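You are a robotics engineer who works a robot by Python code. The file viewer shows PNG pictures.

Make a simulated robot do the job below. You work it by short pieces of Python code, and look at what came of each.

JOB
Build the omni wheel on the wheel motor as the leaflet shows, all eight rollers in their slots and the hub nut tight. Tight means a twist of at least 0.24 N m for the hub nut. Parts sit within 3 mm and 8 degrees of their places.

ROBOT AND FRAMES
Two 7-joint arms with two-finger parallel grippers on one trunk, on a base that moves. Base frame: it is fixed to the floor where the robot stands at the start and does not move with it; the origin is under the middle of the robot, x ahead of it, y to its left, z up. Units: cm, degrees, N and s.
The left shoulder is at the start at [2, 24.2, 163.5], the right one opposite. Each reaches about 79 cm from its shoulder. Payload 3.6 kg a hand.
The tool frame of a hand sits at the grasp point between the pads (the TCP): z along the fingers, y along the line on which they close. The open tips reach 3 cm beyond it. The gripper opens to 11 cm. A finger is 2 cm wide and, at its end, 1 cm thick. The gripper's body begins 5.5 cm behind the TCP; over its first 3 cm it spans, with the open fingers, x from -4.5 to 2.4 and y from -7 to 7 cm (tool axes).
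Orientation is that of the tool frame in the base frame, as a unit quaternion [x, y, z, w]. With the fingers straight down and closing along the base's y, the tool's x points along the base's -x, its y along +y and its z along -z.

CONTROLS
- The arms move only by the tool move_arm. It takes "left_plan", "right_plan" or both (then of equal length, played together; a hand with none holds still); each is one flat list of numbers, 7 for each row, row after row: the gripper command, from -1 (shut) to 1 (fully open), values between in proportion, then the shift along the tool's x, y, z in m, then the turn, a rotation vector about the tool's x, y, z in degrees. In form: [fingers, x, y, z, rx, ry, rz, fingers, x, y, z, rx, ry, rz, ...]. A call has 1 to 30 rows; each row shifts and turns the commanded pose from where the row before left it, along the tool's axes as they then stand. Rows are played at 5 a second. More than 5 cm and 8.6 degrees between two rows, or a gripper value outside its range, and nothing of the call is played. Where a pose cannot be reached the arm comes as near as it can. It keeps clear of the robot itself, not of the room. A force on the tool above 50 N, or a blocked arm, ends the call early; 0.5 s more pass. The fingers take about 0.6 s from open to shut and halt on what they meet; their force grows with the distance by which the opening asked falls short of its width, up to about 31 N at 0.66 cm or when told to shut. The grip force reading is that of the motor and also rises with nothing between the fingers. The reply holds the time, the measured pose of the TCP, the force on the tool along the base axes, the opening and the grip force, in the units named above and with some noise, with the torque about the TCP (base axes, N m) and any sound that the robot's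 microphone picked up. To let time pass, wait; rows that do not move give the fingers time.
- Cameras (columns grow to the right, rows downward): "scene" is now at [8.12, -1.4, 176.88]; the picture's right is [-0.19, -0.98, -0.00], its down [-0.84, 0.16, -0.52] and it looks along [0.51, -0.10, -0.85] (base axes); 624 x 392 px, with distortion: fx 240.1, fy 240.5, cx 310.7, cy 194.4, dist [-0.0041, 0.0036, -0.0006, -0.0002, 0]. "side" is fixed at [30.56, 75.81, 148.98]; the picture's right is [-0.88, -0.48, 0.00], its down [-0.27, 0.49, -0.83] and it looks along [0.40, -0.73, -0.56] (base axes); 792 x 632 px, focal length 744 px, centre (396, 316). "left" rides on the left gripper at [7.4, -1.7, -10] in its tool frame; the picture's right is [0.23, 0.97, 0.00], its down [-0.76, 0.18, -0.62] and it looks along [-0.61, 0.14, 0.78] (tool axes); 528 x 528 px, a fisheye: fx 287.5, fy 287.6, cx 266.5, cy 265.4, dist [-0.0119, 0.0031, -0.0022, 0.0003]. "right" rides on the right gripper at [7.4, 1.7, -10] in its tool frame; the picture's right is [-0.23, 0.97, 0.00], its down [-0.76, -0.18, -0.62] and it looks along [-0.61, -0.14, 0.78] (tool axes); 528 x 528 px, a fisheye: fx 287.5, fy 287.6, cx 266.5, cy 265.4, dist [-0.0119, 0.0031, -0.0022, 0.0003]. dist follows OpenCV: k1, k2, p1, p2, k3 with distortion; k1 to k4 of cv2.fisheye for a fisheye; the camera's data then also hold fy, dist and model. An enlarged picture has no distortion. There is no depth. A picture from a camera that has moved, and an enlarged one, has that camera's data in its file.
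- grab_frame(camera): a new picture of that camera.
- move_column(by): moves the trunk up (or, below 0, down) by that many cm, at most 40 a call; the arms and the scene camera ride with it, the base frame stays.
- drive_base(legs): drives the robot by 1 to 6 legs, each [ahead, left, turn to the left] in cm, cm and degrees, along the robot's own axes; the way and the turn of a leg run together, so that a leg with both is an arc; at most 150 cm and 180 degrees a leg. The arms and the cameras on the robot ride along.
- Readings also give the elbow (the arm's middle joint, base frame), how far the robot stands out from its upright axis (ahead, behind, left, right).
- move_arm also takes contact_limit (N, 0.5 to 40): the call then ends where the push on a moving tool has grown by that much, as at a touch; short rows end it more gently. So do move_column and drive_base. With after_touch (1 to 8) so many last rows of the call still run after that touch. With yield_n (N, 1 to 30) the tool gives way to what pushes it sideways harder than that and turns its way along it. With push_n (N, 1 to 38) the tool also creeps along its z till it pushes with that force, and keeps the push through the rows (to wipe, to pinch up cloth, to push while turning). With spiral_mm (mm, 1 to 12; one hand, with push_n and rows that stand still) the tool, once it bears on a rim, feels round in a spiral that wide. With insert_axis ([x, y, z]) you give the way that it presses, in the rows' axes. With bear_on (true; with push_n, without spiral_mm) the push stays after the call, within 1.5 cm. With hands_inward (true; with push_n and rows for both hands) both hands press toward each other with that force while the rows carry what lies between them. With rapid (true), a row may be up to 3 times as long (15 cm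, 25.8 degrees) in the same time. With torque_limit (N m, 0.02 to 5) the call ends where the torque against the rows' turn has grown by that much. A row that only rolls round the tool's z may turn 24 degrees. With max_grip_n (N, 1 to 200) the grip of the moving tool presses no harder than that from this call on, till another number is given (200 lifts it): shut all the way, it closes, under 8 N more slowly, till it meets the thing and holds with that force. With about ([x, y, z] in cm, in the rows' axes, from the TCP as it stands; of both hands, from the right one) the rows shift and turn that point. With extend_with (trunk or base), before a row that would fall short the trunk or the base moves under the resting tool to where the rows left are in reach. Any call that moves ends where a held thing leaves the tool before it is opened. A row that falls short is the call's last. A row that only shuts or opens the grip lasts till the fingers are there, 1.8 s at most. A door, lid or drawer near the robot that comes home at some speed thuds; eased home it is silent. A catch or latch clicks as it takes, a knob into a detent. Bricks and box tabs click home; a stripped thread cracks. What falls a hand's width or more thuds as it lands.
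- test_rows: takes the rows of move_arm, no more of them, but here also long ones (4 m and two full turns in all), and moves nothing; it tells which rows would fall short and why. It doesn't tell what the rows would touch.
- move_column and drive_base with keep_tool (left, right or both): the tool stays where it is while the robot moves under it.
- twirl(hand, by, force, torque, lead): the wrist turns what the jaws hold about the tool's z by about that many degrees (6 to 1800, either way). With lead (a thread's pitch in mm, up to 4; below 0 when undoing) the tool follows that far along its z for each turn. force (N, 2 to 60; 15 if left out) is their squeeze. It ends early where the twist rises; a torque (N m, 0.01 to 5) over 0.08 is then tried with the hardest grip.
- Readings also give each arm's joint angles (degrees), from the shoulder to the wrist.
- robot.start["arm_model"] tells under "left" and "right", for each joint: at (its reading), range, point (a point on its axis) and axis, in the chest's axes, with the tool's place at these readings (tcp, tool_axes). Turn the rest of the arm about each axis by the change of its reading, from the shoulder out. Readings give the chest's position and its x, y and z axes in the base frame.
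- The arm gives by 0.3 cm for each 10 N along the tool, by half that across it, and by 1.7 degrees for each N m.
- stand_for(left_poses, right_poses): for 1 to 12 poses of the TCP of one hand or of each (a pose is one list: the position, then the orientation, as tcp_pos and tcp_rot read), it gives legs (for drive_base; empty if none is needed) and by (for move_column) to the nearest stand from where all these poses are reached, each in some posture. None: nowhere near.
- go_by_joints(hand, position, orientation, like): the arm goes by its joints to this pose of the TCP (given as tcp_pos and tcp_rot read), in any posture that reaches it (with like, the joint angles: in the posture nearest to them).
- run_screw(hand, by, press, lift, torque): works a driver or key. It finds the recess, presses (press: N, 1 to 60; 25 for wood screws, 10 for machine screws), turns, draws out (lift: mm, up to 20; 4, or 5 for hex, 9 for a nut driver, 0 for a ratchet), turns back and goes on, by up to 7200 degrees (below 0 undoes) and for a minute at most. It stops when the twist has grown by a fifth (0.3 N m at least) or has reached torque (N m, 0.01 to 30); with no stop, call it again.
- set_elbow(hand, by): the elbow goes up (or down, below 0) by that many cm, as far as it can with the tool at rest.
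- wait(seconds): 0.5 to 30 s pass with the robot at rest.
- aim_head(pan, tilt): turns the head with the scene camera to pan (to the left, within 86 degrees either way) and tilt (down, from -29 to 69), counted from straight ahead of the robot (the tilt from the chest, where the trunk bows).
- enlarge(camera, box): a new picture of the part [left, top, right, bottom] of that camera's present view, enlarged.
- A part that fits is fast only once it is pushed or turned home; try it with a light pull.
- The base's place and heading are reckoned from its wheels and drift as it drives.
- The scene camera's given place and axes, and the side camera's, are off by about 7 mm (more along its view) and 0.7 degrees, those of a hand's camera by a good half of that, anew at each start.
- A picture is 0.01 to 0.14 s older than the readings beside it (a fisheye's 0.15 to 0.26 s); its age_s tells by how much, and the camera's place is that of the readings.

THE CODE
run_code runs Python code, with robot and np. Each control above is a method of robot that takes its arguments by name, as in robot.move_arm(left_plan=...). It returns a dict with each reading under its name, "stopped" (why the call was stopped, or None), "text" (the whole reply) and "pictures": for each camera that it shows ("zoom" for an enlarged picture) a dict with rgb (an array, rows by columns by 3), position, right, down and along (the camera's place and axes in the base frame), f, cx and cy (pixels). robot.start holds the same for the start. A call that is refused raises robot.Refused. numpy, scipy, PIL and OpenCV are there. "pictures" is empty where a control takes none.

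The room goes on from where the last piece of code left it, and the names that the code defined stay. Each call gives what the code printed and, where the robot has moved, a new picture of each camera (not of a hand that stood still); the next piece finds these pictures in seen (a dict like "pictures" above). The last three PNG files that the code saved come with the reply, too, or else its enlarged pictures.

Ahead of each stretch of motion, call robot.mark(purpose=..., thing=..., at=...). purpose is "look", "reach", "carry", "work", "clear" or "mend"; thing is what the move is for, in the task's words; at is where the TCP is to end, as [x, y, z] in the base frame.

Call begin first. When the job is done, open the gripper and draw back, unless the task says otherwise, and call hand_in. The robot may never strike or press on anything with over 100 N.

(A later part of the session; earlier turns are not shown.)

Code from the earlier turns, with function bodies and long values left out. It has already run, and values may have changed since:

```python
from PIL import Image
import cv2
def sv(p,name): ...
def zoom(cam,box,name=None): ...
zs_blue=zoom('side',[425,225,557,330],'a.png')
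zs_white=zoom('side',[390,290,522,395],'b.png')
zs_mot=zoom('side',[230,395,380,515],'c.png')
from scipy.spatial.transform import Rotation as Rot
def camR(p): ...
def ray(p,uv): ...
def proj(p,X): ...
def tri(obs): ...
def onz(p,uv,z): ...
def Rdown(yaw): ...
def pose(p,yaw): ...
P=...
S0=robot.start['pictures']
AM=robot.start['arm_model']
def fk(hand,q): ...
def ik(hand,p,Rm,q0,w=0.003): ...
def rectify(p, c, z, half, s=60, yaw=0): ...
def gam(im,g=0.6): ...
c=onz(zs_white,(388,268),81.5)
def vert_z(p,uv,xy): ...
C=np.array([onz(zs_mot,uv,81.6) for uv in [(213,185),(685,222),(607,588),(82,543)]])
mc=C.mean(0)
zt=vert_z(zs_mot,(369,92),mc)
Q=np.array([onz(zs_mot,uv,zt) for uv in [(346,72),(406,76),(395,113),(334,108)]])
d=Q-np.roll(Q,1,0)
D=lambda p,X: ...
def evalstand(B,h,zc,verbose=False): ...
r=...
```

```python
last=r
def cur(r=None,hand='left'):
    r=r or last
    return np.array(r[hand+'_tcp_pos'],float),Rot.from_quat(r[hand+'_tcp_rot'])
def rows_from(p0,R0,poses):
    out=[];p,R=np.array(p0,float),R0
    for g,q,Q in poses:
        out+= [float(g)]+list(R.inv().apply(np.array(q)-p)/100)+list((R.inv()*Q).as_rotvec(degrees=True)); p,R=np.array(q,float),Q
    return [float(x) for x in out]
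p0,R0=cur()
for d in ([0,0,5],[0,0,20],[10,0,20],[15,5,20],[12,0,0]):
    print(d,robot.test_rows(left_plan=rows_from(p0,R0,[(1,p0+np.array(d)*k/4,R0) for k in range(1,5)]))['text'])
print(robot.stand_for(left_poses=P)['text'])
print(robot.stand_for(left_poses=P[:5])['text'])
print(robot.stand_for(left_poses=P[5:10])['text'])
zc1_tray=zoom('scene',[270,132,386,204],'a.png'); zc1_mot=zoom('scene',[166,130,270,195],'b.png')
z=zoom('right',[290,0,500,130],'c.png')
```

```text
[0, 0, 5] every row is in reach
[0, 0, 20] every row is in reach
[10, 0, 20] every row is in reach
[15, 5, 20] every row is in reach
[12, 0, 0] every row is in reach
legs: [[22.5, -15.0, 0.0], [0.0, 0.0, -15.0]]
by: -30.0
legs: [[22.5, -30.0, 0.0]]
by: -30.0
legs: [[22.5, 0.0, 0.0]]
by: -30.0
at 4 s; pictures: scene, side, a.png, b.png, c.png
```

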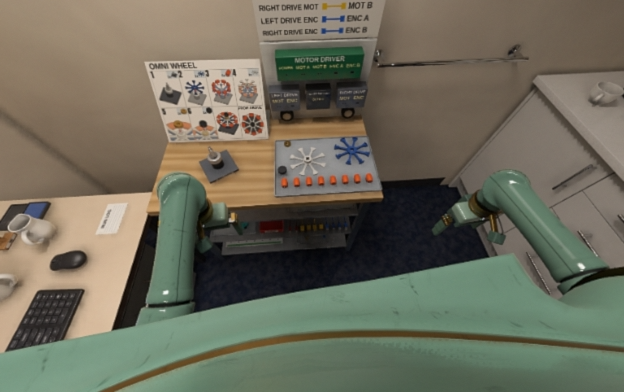

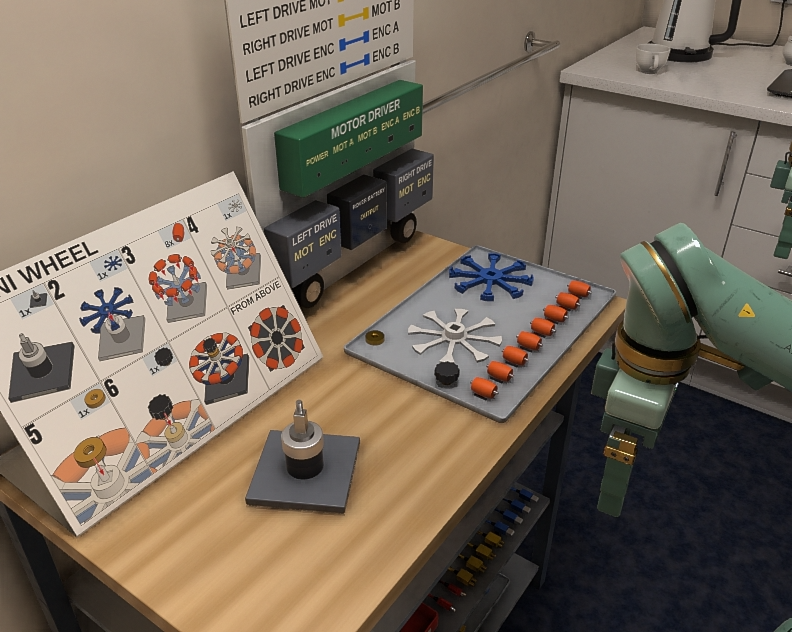

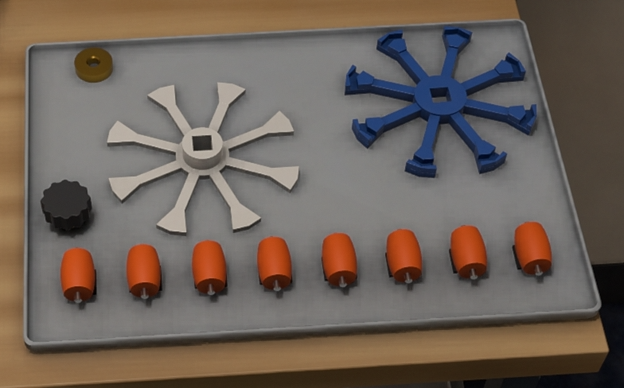

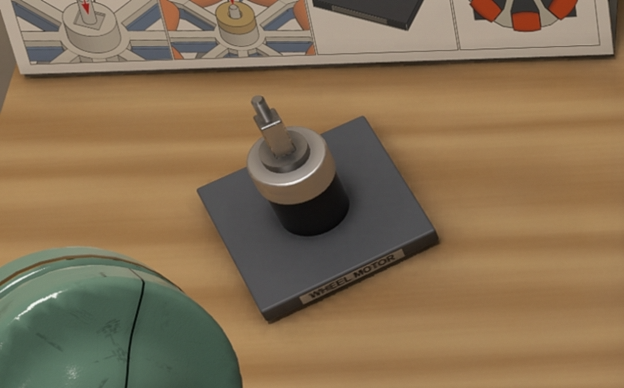

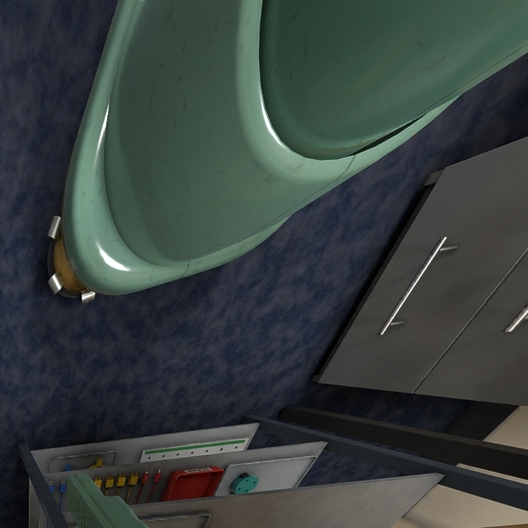

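```python
zs_hand1=zoom('side',[555,415,687,520]); r_hand1=last
robot.mark(purpose='reach',thing='blue wheel plate',at=[59.5,-15.3,97.7])
last=robot.drive_base(legs=[[22.3,-16.6,-20]]); print(last['text'])
```

```text
t: 6.7
left_tcp_pos: [60.19, -15.74, 97.65]
left_tcp_rot: [0.173, 0.985, -0.001, 0.0]
left_contact_force: [-0.3, -0.3, 0.2]
left_torque: [0.0, -0.04, 0.02]
left_gripper_width: 11.01
left_finger_force: 0.1
left_joint angles: [6.4, -3.3, -7.3, 98.1, 45.0, -131.0, 54.6]
left_elbow: [34.51, -2.53, 112.56]
right_tcp_pos: [29.41, -75.12, 94.19]
right_tcp_rot: [0.174, 0.985, 0.0, 0.0]
right_contact_force: [-0.5, 0.2, 0.4]
right_torque: [0.01, 0.03, 0.0]
right_gripper_width: 10.99
right_finger_force: 0.0
right_joint angles: [-11.5, 40.6, 4.8, 90.9, 71.1, -97.8, 26.8]
right_elbow: [4.36, -62.46, 119.74]
trunk travel left (down, up): [-54.6, 21.7]
robot x, y, heading: [19.36, -20.42, -20.1]
stands out: [42.7, 31.3, 30.3, 55.1]
chest position: [19.79, -20.62, 143.26]
chest axes: [[0.9394, -0.3425, -0.0153], [0.3426, 0.9395, -0.0001], [0.0144, -0.0051, 0.9999]]
head pan, tilt: [-11.0, 58.7]
at 7 s; pictures: scene, right, left, side, 039_zoom.png
```

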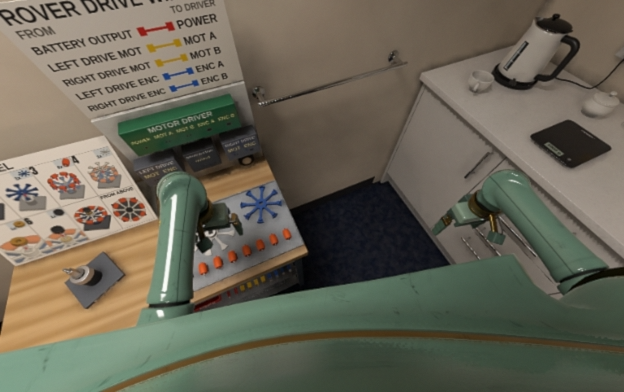

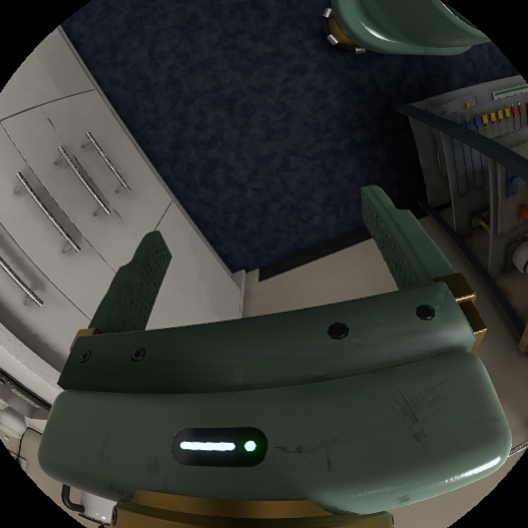

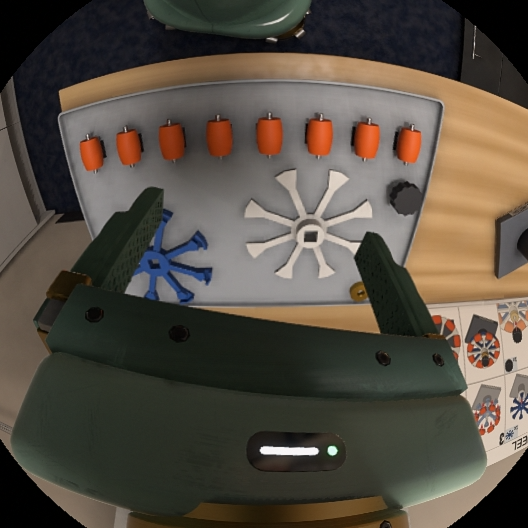

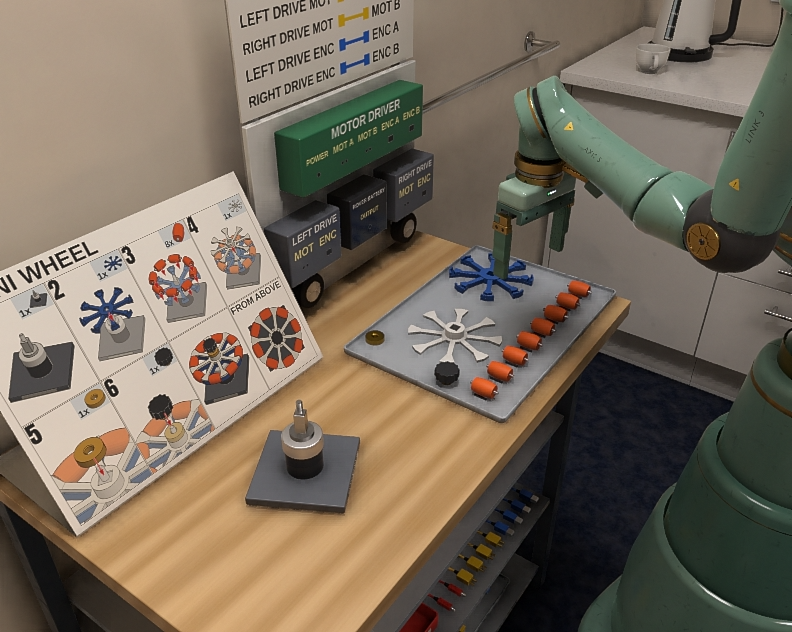

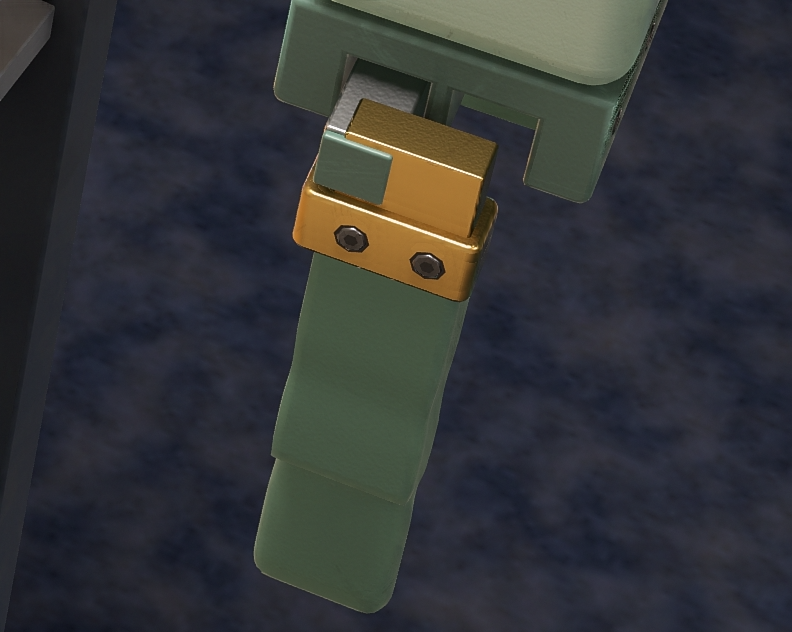

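```python
for i in range(4):
    g=robot.grab_frame(camera='left')['pictures']['left']; print(g['position'],g['right'].round(4).tolist(),g['along'].round(4).tolist())
print(seen['left']['position'])
def zoom_at(cam,X,size,name=None,base=None):
    base=base or robot.grab_frame(camera=cam)['pictures'][cam]
    H,W=base['rgb'].shape[:2]
    u,v=proj(base,X)[0]; w=size; h=size*H/W
    u=np.clip(u,w/2,W-w/2); v=np.clip(v,h/2,H-h/2)
    z=zoom(cam,[round(u-w/2),round(v-h/2),round(u+w/2),round(v+h/2)],name); z['base']={k:v for k,v in base.items() if k!='rgb'}; z['cam']=cam
    return z
V={}
V['A']=dict(r=last,full=seen['left'],
  white=zoom_at('left',[68.8,-11.8,82],150,'a.png'), blue=zoom_at('left',[70.5,-30.5,82],130,'b.png'),
  rolL=zoom_at('left',[58.5,-7,82],200), rolR=zoom_at('left',[56.3,-26,82],190), nut=zoom_at('left',[65.2,-1.3,83],80), washer=zoom_at('left',[79.4,-5.2,82],60),
  side=zoom_at('side',[60.2,-15.7,100],150,'c.png'), sc_mot=zoom_at('scene',[73,23,85],104), sc_blue=zoom_at('scene',[66,-28,82],104))
for k in ('white','blue','sc_mot'): print({a:b for a,b in V['A'][k].items() if a not in('rgb','base')})
```

```text
[ 52.67 -14.76 107.63] [0.1192, 0.9929, -0.0004] [0.6193, -0.0747, -0.7817]
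[ 52.67 -14.76 107.63] [0.1192, 0.9929, -0.0004] [0.6193, -0.0747, -0.7817]
[ 52.67 -14.76 107.63] [0.1192, 0.9929, -0.0004] [0.6193, -0.0747, -0.7817]
[ 52.67 -14.76 107.63] [0.1192, 0.9929, -0.0004] [0.6193, -0.0747, -0.7817]
[ 52.67 -14.76 107.63]
{'position': array([ 52.67, -14.76, 107.63]), 'right': array([ 0.119,  0.993, -0.   ]), 'down': array([ 0.776, -0.093,  0.624]), 'along': array([ 0.619, -0.075, -0.782]), 'f': 906.5, 'cx': 94.9, 'cy': 393.3, 'age_s': 0.173, 'cam': 'left'}
{'position': array([ 52.67, -14.76, 107.63]), 'right': array([ 0.119,  0.993, -0.   ]), 'down': array([ 0.776, -0.093,  0.624]), 'along': array([ 0.619, -0.075, -0.782]), 'f': 930.4, 'cx': 686.3, 'cy': 285.3, 'age_s': 0.173, 'cam': 'left'}
{'position': array([ 27.04, -24.67, 156.65]), 'right': array([-0.516, -0.857,  0.   ]), 'down': array([-0.732,  0.441, -0.519]), 'along': array([ 0.445, -0.268, -0.855]), 'f': 1410.9, 'cx': 1631.5, 'cy': -309.2, 'age_s': 0.033, 'cam': 'scene'}
at 7 s; pictures: a.png, b.png, c.png
```

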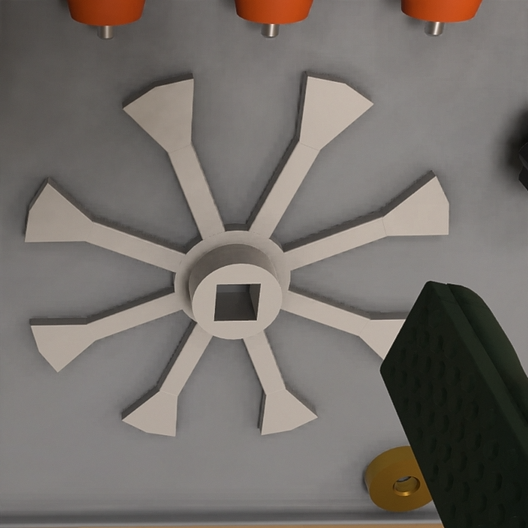

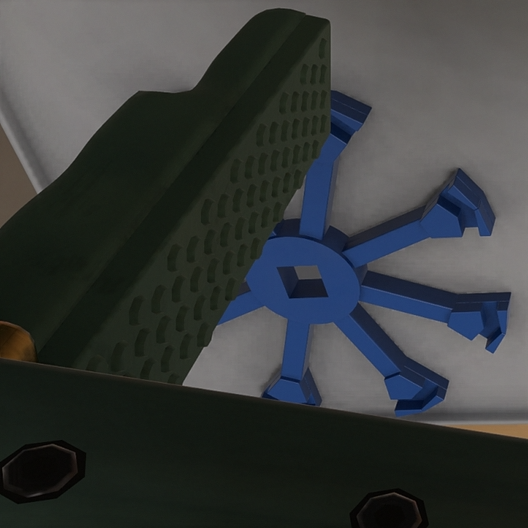

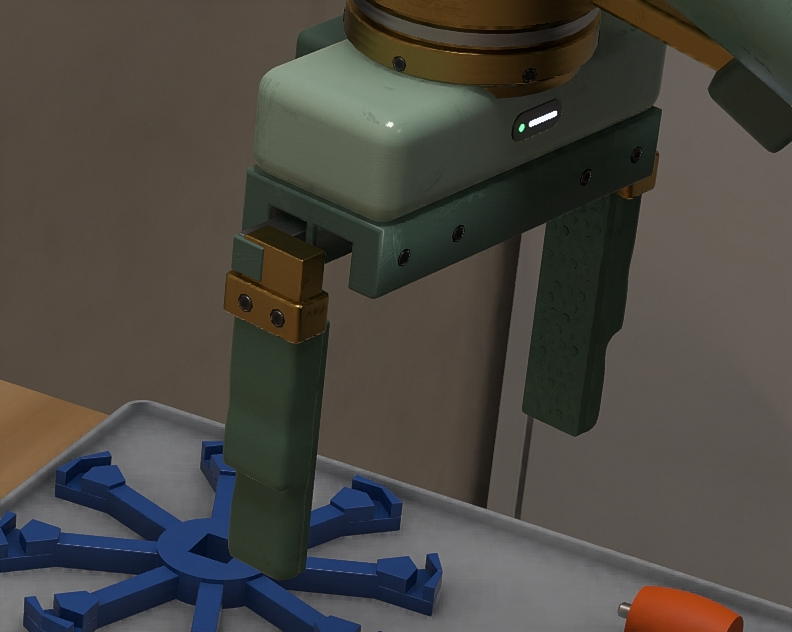

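```python
# nominal camera-in-tool
a_=np.radians(-13.2)
CAM_T=np.array([7.4,-1.735,-10.0])
R_tool0=np.array(AM['left']['tool_axes']).T
CAM_R=Rot.from_matrix(R_tool0.T@camR(S0['left']).T)   # camera axes in tool frame
def tcp_from_cam(p):
    Rt=Rot.from_matrix(camR(p).T)*CAM_R.inv()
    return np.array(p['position'])-Rt.apply(CAM_T),Rt
def yaw_of(R):
    e=(R*Rot.from_quat([0,1,0,0]).inv()).as_euler('zyx',degrees=True); return e
def now():
    return tcp_from_cam(robot.grab_frame(camera='left')['pictures']['left'])
p,R=now(); print(p,yaw_of(R), last['left_tcp_pos'],yaw_of(cur()[1]))
p,R=tcp_from_cam(S0['left']); print(p,yaw_of(R))
def fk_world(r,hand='left'):
    t,R,_=fk(hand,r[hand+'_joint angles']); A=np.array(r['chest axes']).T
    return A@t+np.array(r['chest position']),Rot.from_matrix(A@R)
p,R=fk_world(last); print('fk',p,yaw_of(R))
def gcmd(w): return float(np.clip(w/5.5-1,-1,1))
from scipy.spatial.transform import Slerp
def smooth_path(pts,rad=3.0):
    pts=[np.array(p,float) for p in pts]; out=[pts[0]]
    for i in range(1,len(pts)-1):
        a,b,c=pts[i-1],pts[i],pts[i+1]; la,lc=np.linalg.norm(a-b),np.linalg.norm(c-b)
        rr=rad[i-1] if hasattr(rad,'__len__') else rad
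        ra=min(rr,la*(1 if i==1 else .5)); rc=min(rr,lc*(1 if i==len(pts)-2 else .5))
        A=b+(a-b)/la*ra; C=b+(c-b)/lc*rc
        for t in np.linspace(0,1,20): out.append((1-t)**2*A+2*t*(1-t)*b+t*t*C)
    out.append(pts[-1]); out=np.array(out)
    s=np.r_[0,np.cumsum(np.linalg.norm(np.diff(out,axis=0),axis=1)+1e-9)]
    return out,s
def plan(pts,R1,g0,g1=None,vmax=4.0,rad=3.0,turn=(0,1),grip=(0,1),nmin=3,start=None,hold=0):
    p0,R0=start or now()
    out,s=smooth_path([p0]+list(pts),rad); L=s[-1]
    g1=g0 if g1 is None else g1
    sl=Slerp([0,1],Rot.concatenate([R0,R1]))
    for n in range(nmin,31):
        t=np.arange(1,n+1)/n
        # trapezoid-like speed profile
        tt=np.linspace(0,1,401); a=min(.5,3.0/n); v=np.minimum(1,np.minimum(tt,1-tt)/a); v=np.sin(v*np.pi/2); c=np.r_[0,np.cumsum((v[1:]+v[:-1])/2)]; c/=c[-1]
        f=np.interp(t,tt,c)
        P_=np.stack([np.interp(f*L,s,out[:,k]) for k in range(3)],1)
        fr=np.clip((f-turn[0])/(turn[1]-turn[0]),0,1); fg=np.clip((f-grip[0])/(grip[1]-grip[0]),0,1)
        poses=[(g1 if fg[i]>0 else g0,P_[i],sl(fr[i])) for i in range(n)]
        rows=np.array(rows_from(p0,R0,poses)).reshape(-1,7)
        if np.linalg.norm(rows[:,1:4],axis=1).max()*100<=vmax and np.linalg.norm(rows[:,4:],axis=1).max()<=8.2: break
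    else: raise ValueError('too long')
    rows=np.vstack([rows]+[[g1,0,0,0,0,0,0]]*hold)
    return [float(x) for x in rows.ravel()]
LOG=[]
def brief(r):
    p,R=now(); LOG.append((r,p,R))
    print('t',r['t'],'stopped',r['stopped'],'| tcp',r['left_tcp_pos'],'cam-tcp',p.round(2),'ypr',yaw_of(R).round(2),'| F',r['left_contact_force'],'T',r['left_torque'],'w',r['left_gripper_width'],'gf',r['left_finger_force'],'| q',r['left_joint angles'],'chest',r['chest position'])
    for l in r['text'].split('\n'):
        if not l.startswith(('t:','left_','right_','trunk travel','robot x','stands out','chest','head pan')): print('   >',l)
def run(rows,**kw):
    global last
    last=robot.move_arm(left_plan=rows,**kw); brief(last); return last
print('blue hub by hand cam',onz(V['A']['blue'],(303,281),82.0),'white',onz(V['A']['white'],(237,302),82.9))
print(tri([(V['A']['blue'],(303,281)),(zs_blue,(397,293))]),tri([(V['A']['white'],(237,302)),(zs_white,(390,225))]))
rows=plan([[70.3,-30.3,97.7]],Rdown(-3.5),1,gcmd(9.2)); print(len(rows)//7, robot.test_rows(left_plan=rows)['text'])
```

```text
[ 60.224 -15.667  97.636] [-20.014  -0.041  -0.023] [60.19, -15.74, 97.65] [-19.923   0.02   -0.113]
[ 36.789  18.322 110.619] [-0.006  0.006 -0.011]
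fk [ 60.185 -15.742  97.697] [-20.039  -0.021   0.   ]
blue hub by hand cam [ 71.183 -30.552  82.   ] white [ 69.061 -12.115  82.9  ]
(array([ 70.2  , -29.909,  82.767]), [0.35, 0.35]) (array([ 68.802, -12.094,  82.685]), [0.34, 0.34])
7 every row is in reach
at 7 s; pictures: scene, side
```

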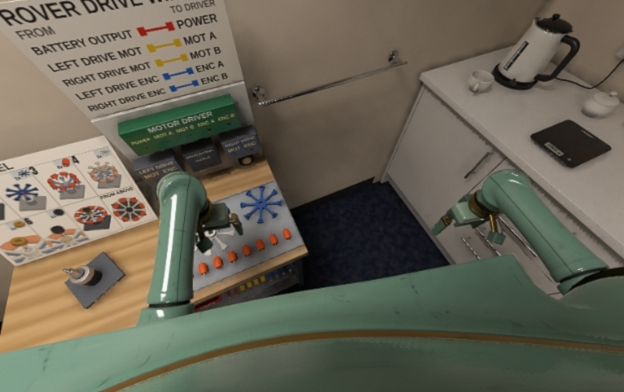

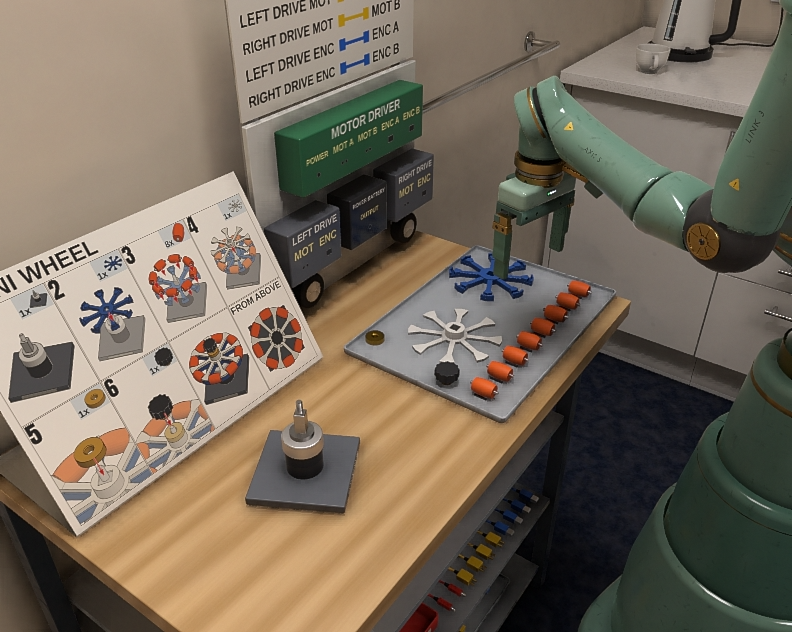

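```python
V['A']['fing0']=zoom('left',[110,175,190,255]); V['A']['fing1']=zoom('left',[335,220,415,300])
robot.mark(purpose='reach',thing='blue wheel plate',at=[70.3,-30.3,97.7])
run(rows)
V['B']=dict(r=last,blue=zoom_at('left',[70.5,-30.5,82],160,'a.png'),white=zoom_at('left',[68.8,-11.8,82],150),side=zoom_at('side',[70.3,-30.3,100],132))
last=robot.move_column(by=-16,keep_tool='left'); brief(last); print(last['chest axes'],last['stands out'],last['left_elbow'],last['right_tcp_pos'])
```

```text
t 8.6 stopped None | tcp [70.31, -30.23, 97.76] cam-tcp [ 70.27 -30.44  97.65] ypr [-3.61  0.02 -0.07] | F [-0.3, 0.7, 0.2] T [-0.02, 0.02, 0.03] w 9.19 gf 0.0 | q [40.7, -12.5, -12.5, 44.3, 31.1, -103.4, 66.5] chest [19.84, -20.66, 143.26]
   > left joints allow a turn about the tool's z of: [250.0, -80.0]
t 10.3 stopped None | tcp [70.28, -30.23, 97.78] cam-tcp [ 70.24 -30.45  97.66] ypr [-3.63 -0.02 -0.18] | F [0.1, -0.5, -0.4] T [0.01, 0.02, 0.02] w 9.19 gf 0.0 | q [38.4, -16.2, -6.5, 63.4, 36.0, -127.0, 74.7] chest [20.51, -20.8, 136.17]
   > left hand out of reach, approached as far as the arm can: row 1
[[0.9389, -0.3421, -0.0369], [0.3423, 0.9396, 0.0002], [0.0346, -0.0128, 0.9993]] [57.1, 31.3, 30.8, 55.1] [46.29, -14.17, 113.87] [29.48, -75.27, 87.05]
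at 10 s; pictures: scene, right, left, side, a.png
```

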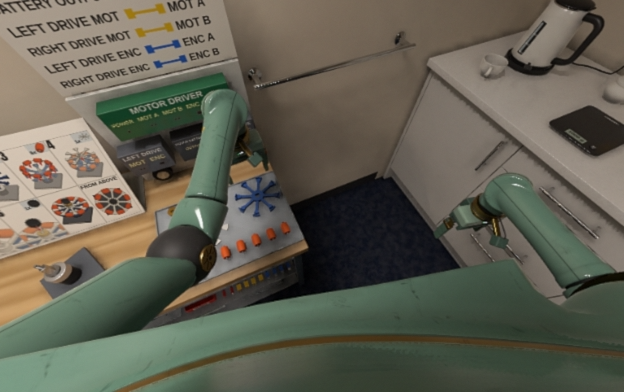

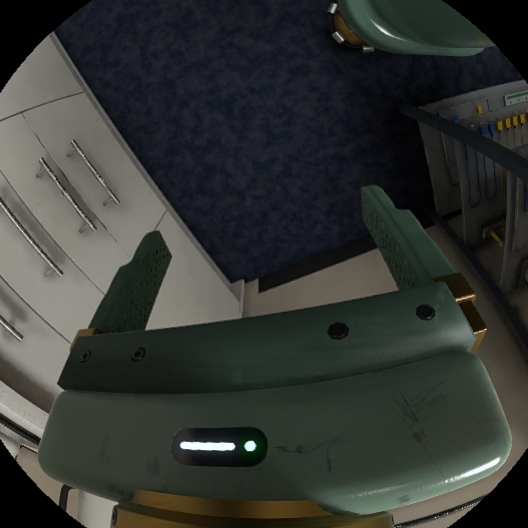

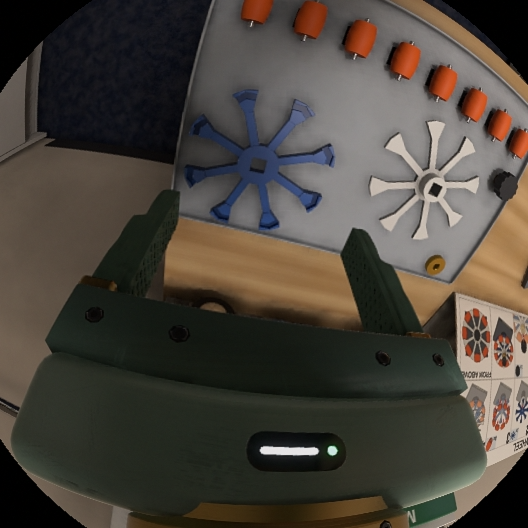

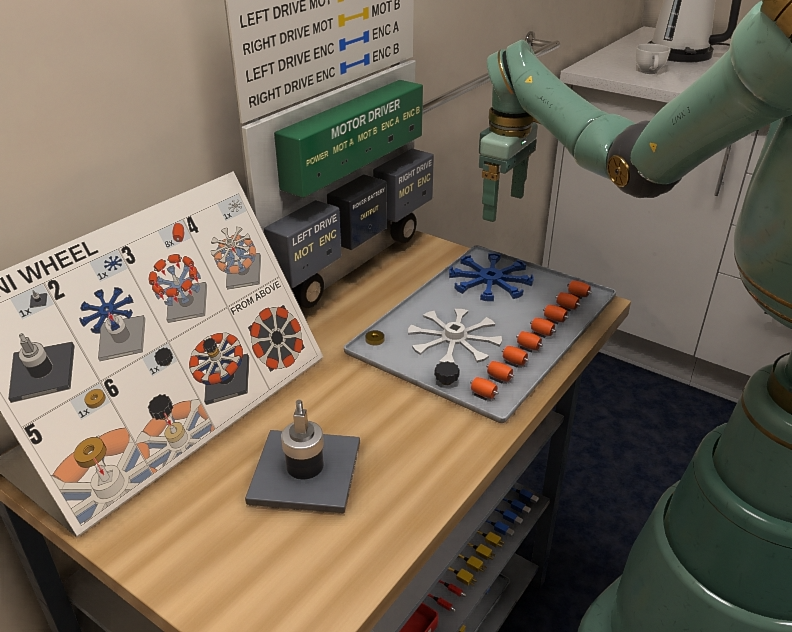

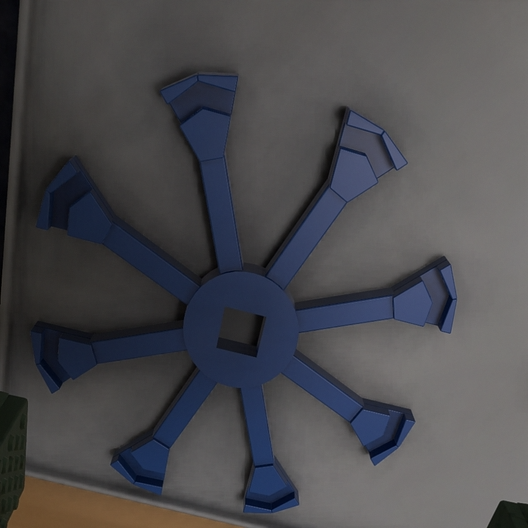

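```python
V['C']=dict(r=last,blue=zoom_at('left',[70.5,-30.5,82],170),white=zoom_at('left',[68.8,-11.8,82],150),side=zoom_at('side',[70.3,-30.3,100],132),full=seen['left'])
robot.mark(purpose='reach',thing='blue wheel plate',at=[70.3,-30.3,89.2])
last=robot.move_column(by=-8.5); brief(last); print(last['chest axes'],last['stands out'],last['left_elbow'],last['right_tcp_pos'])
V['D']=dict(r=last,blue=zoom_at('left',[70.0,-30.5,82],240,'a.png'),white=zoom_at('left',[68.8,-11.8,82],150,'b.png'),side=zoom_at('side',[70.3,-30.3,87],132,'c.png'),full=robot.grab_frame(camera='left')['pictures']['left'],sc=zoom_at('scene',[70,-30,85],104))
```

```text
t 11.9 stopped None | tcp [70.23, -30.45, 89.1] cam-tcp [ 70.39 -30.34  89.19] ypr [-3.55 -0.04 -0.12] | F [0.3, 0.7, 0.0] T [-0.05, 0.02, 0.02] w 9.19 gf 0.1 | q [38.1, -13.5, -11.8, 69.2, 43.8, -132.1, 81.0] chest [21.96, -21.33, 127.43]
[[0.9366, -0.3413, -0.0799], [0.3424, 0.9396, 0.0001], [0.0751, -0.0274, 0.9968]] [57.0, 31.3, 30.6, 58.1] [47.13, -13.16, 104.08] [29.3, -75.33, 78.53]
at 12 s; pictures: scene, right, left, side, a.png, b.png, c.png
```

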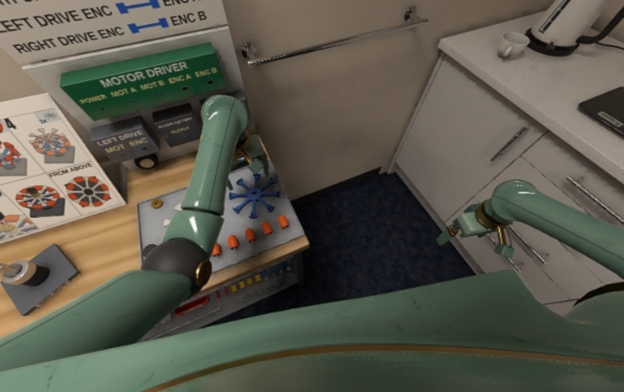

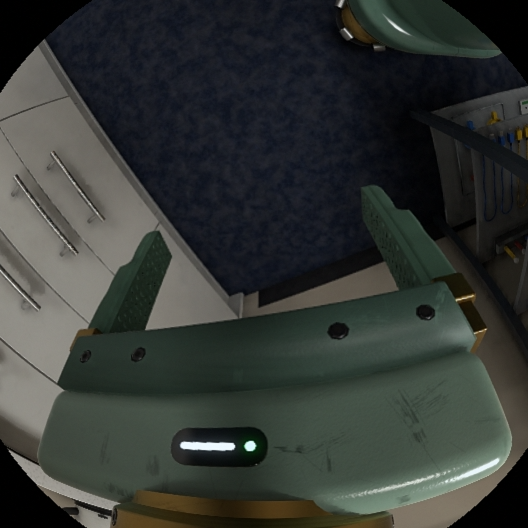

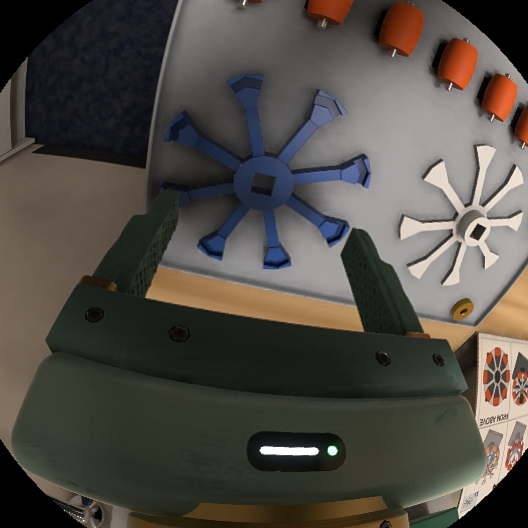

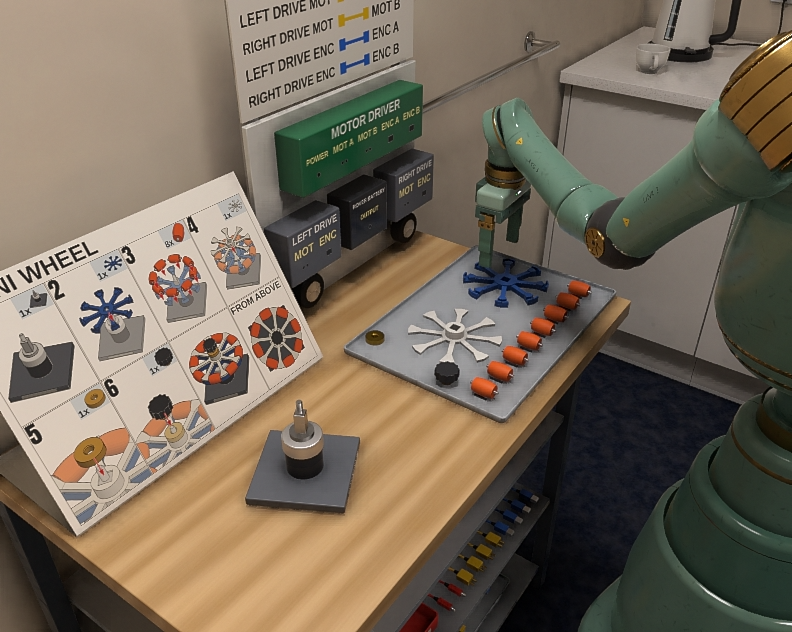

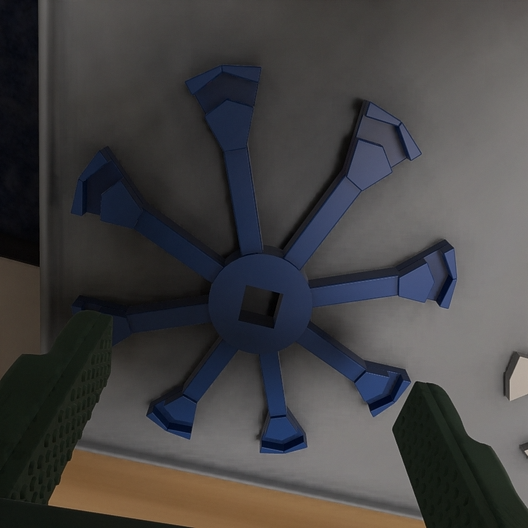

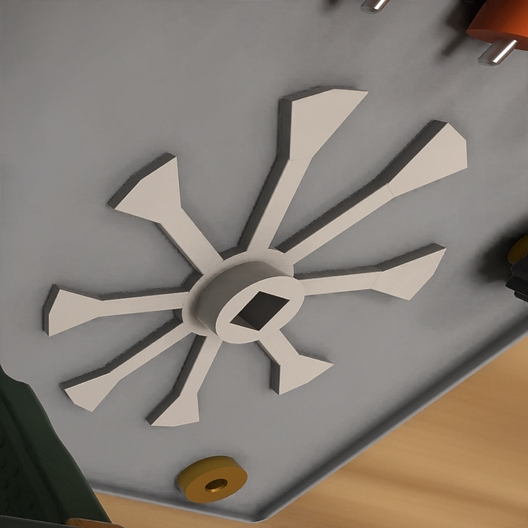

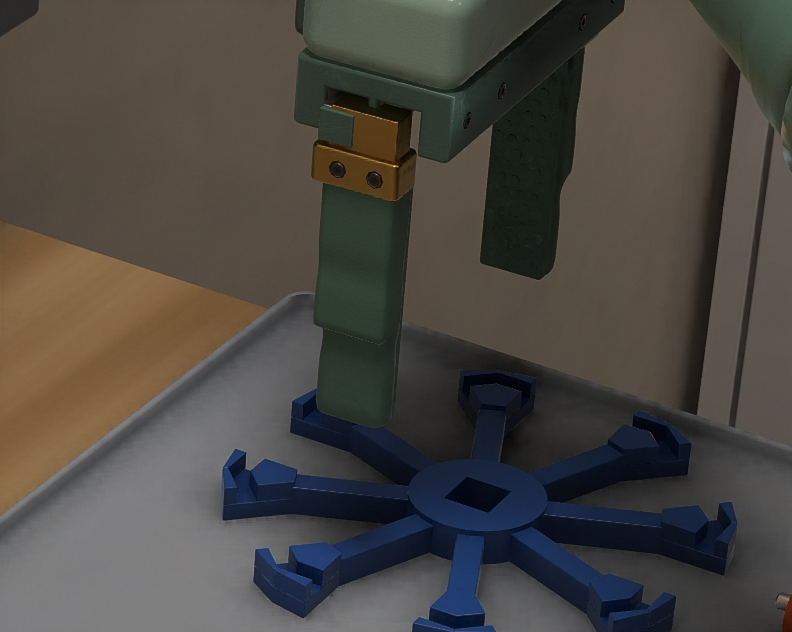

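```python
c=onz(V['D']['blue'],(260,304),82.3); print(c, onz(V['B']['blue'],(241,332),82.3))
Image.fromarray(gam(rectify(V['D']['blue'],c,82.3,8,60))).save('a.png')
z=zoom('left',[285,70,385,170]); V['D']['head']=z; Image.fromarray(gam(z['rgb'])).resize((1056,1056),Image.BICUBIC).save('b.png')
V['D']['fing0']=zoom('left',[120,180,210,270]); V['D']['fing1']=zoom('left',[320,220,410,310])
Image.fromarray(gam(np.hstack([V['D']['fing0']['rgb'],V['D']['fing1']['rgb']]),.5)).save('c.png')
V['D']['sblue']=zoom_at('side',[67,-30,82],132)
```

```text
[ 69.687 -30.683  82.3  ] [ 71.413 -31.102  82.3  ]
at 12 s; pictures: a.png, b.png, c.png
```

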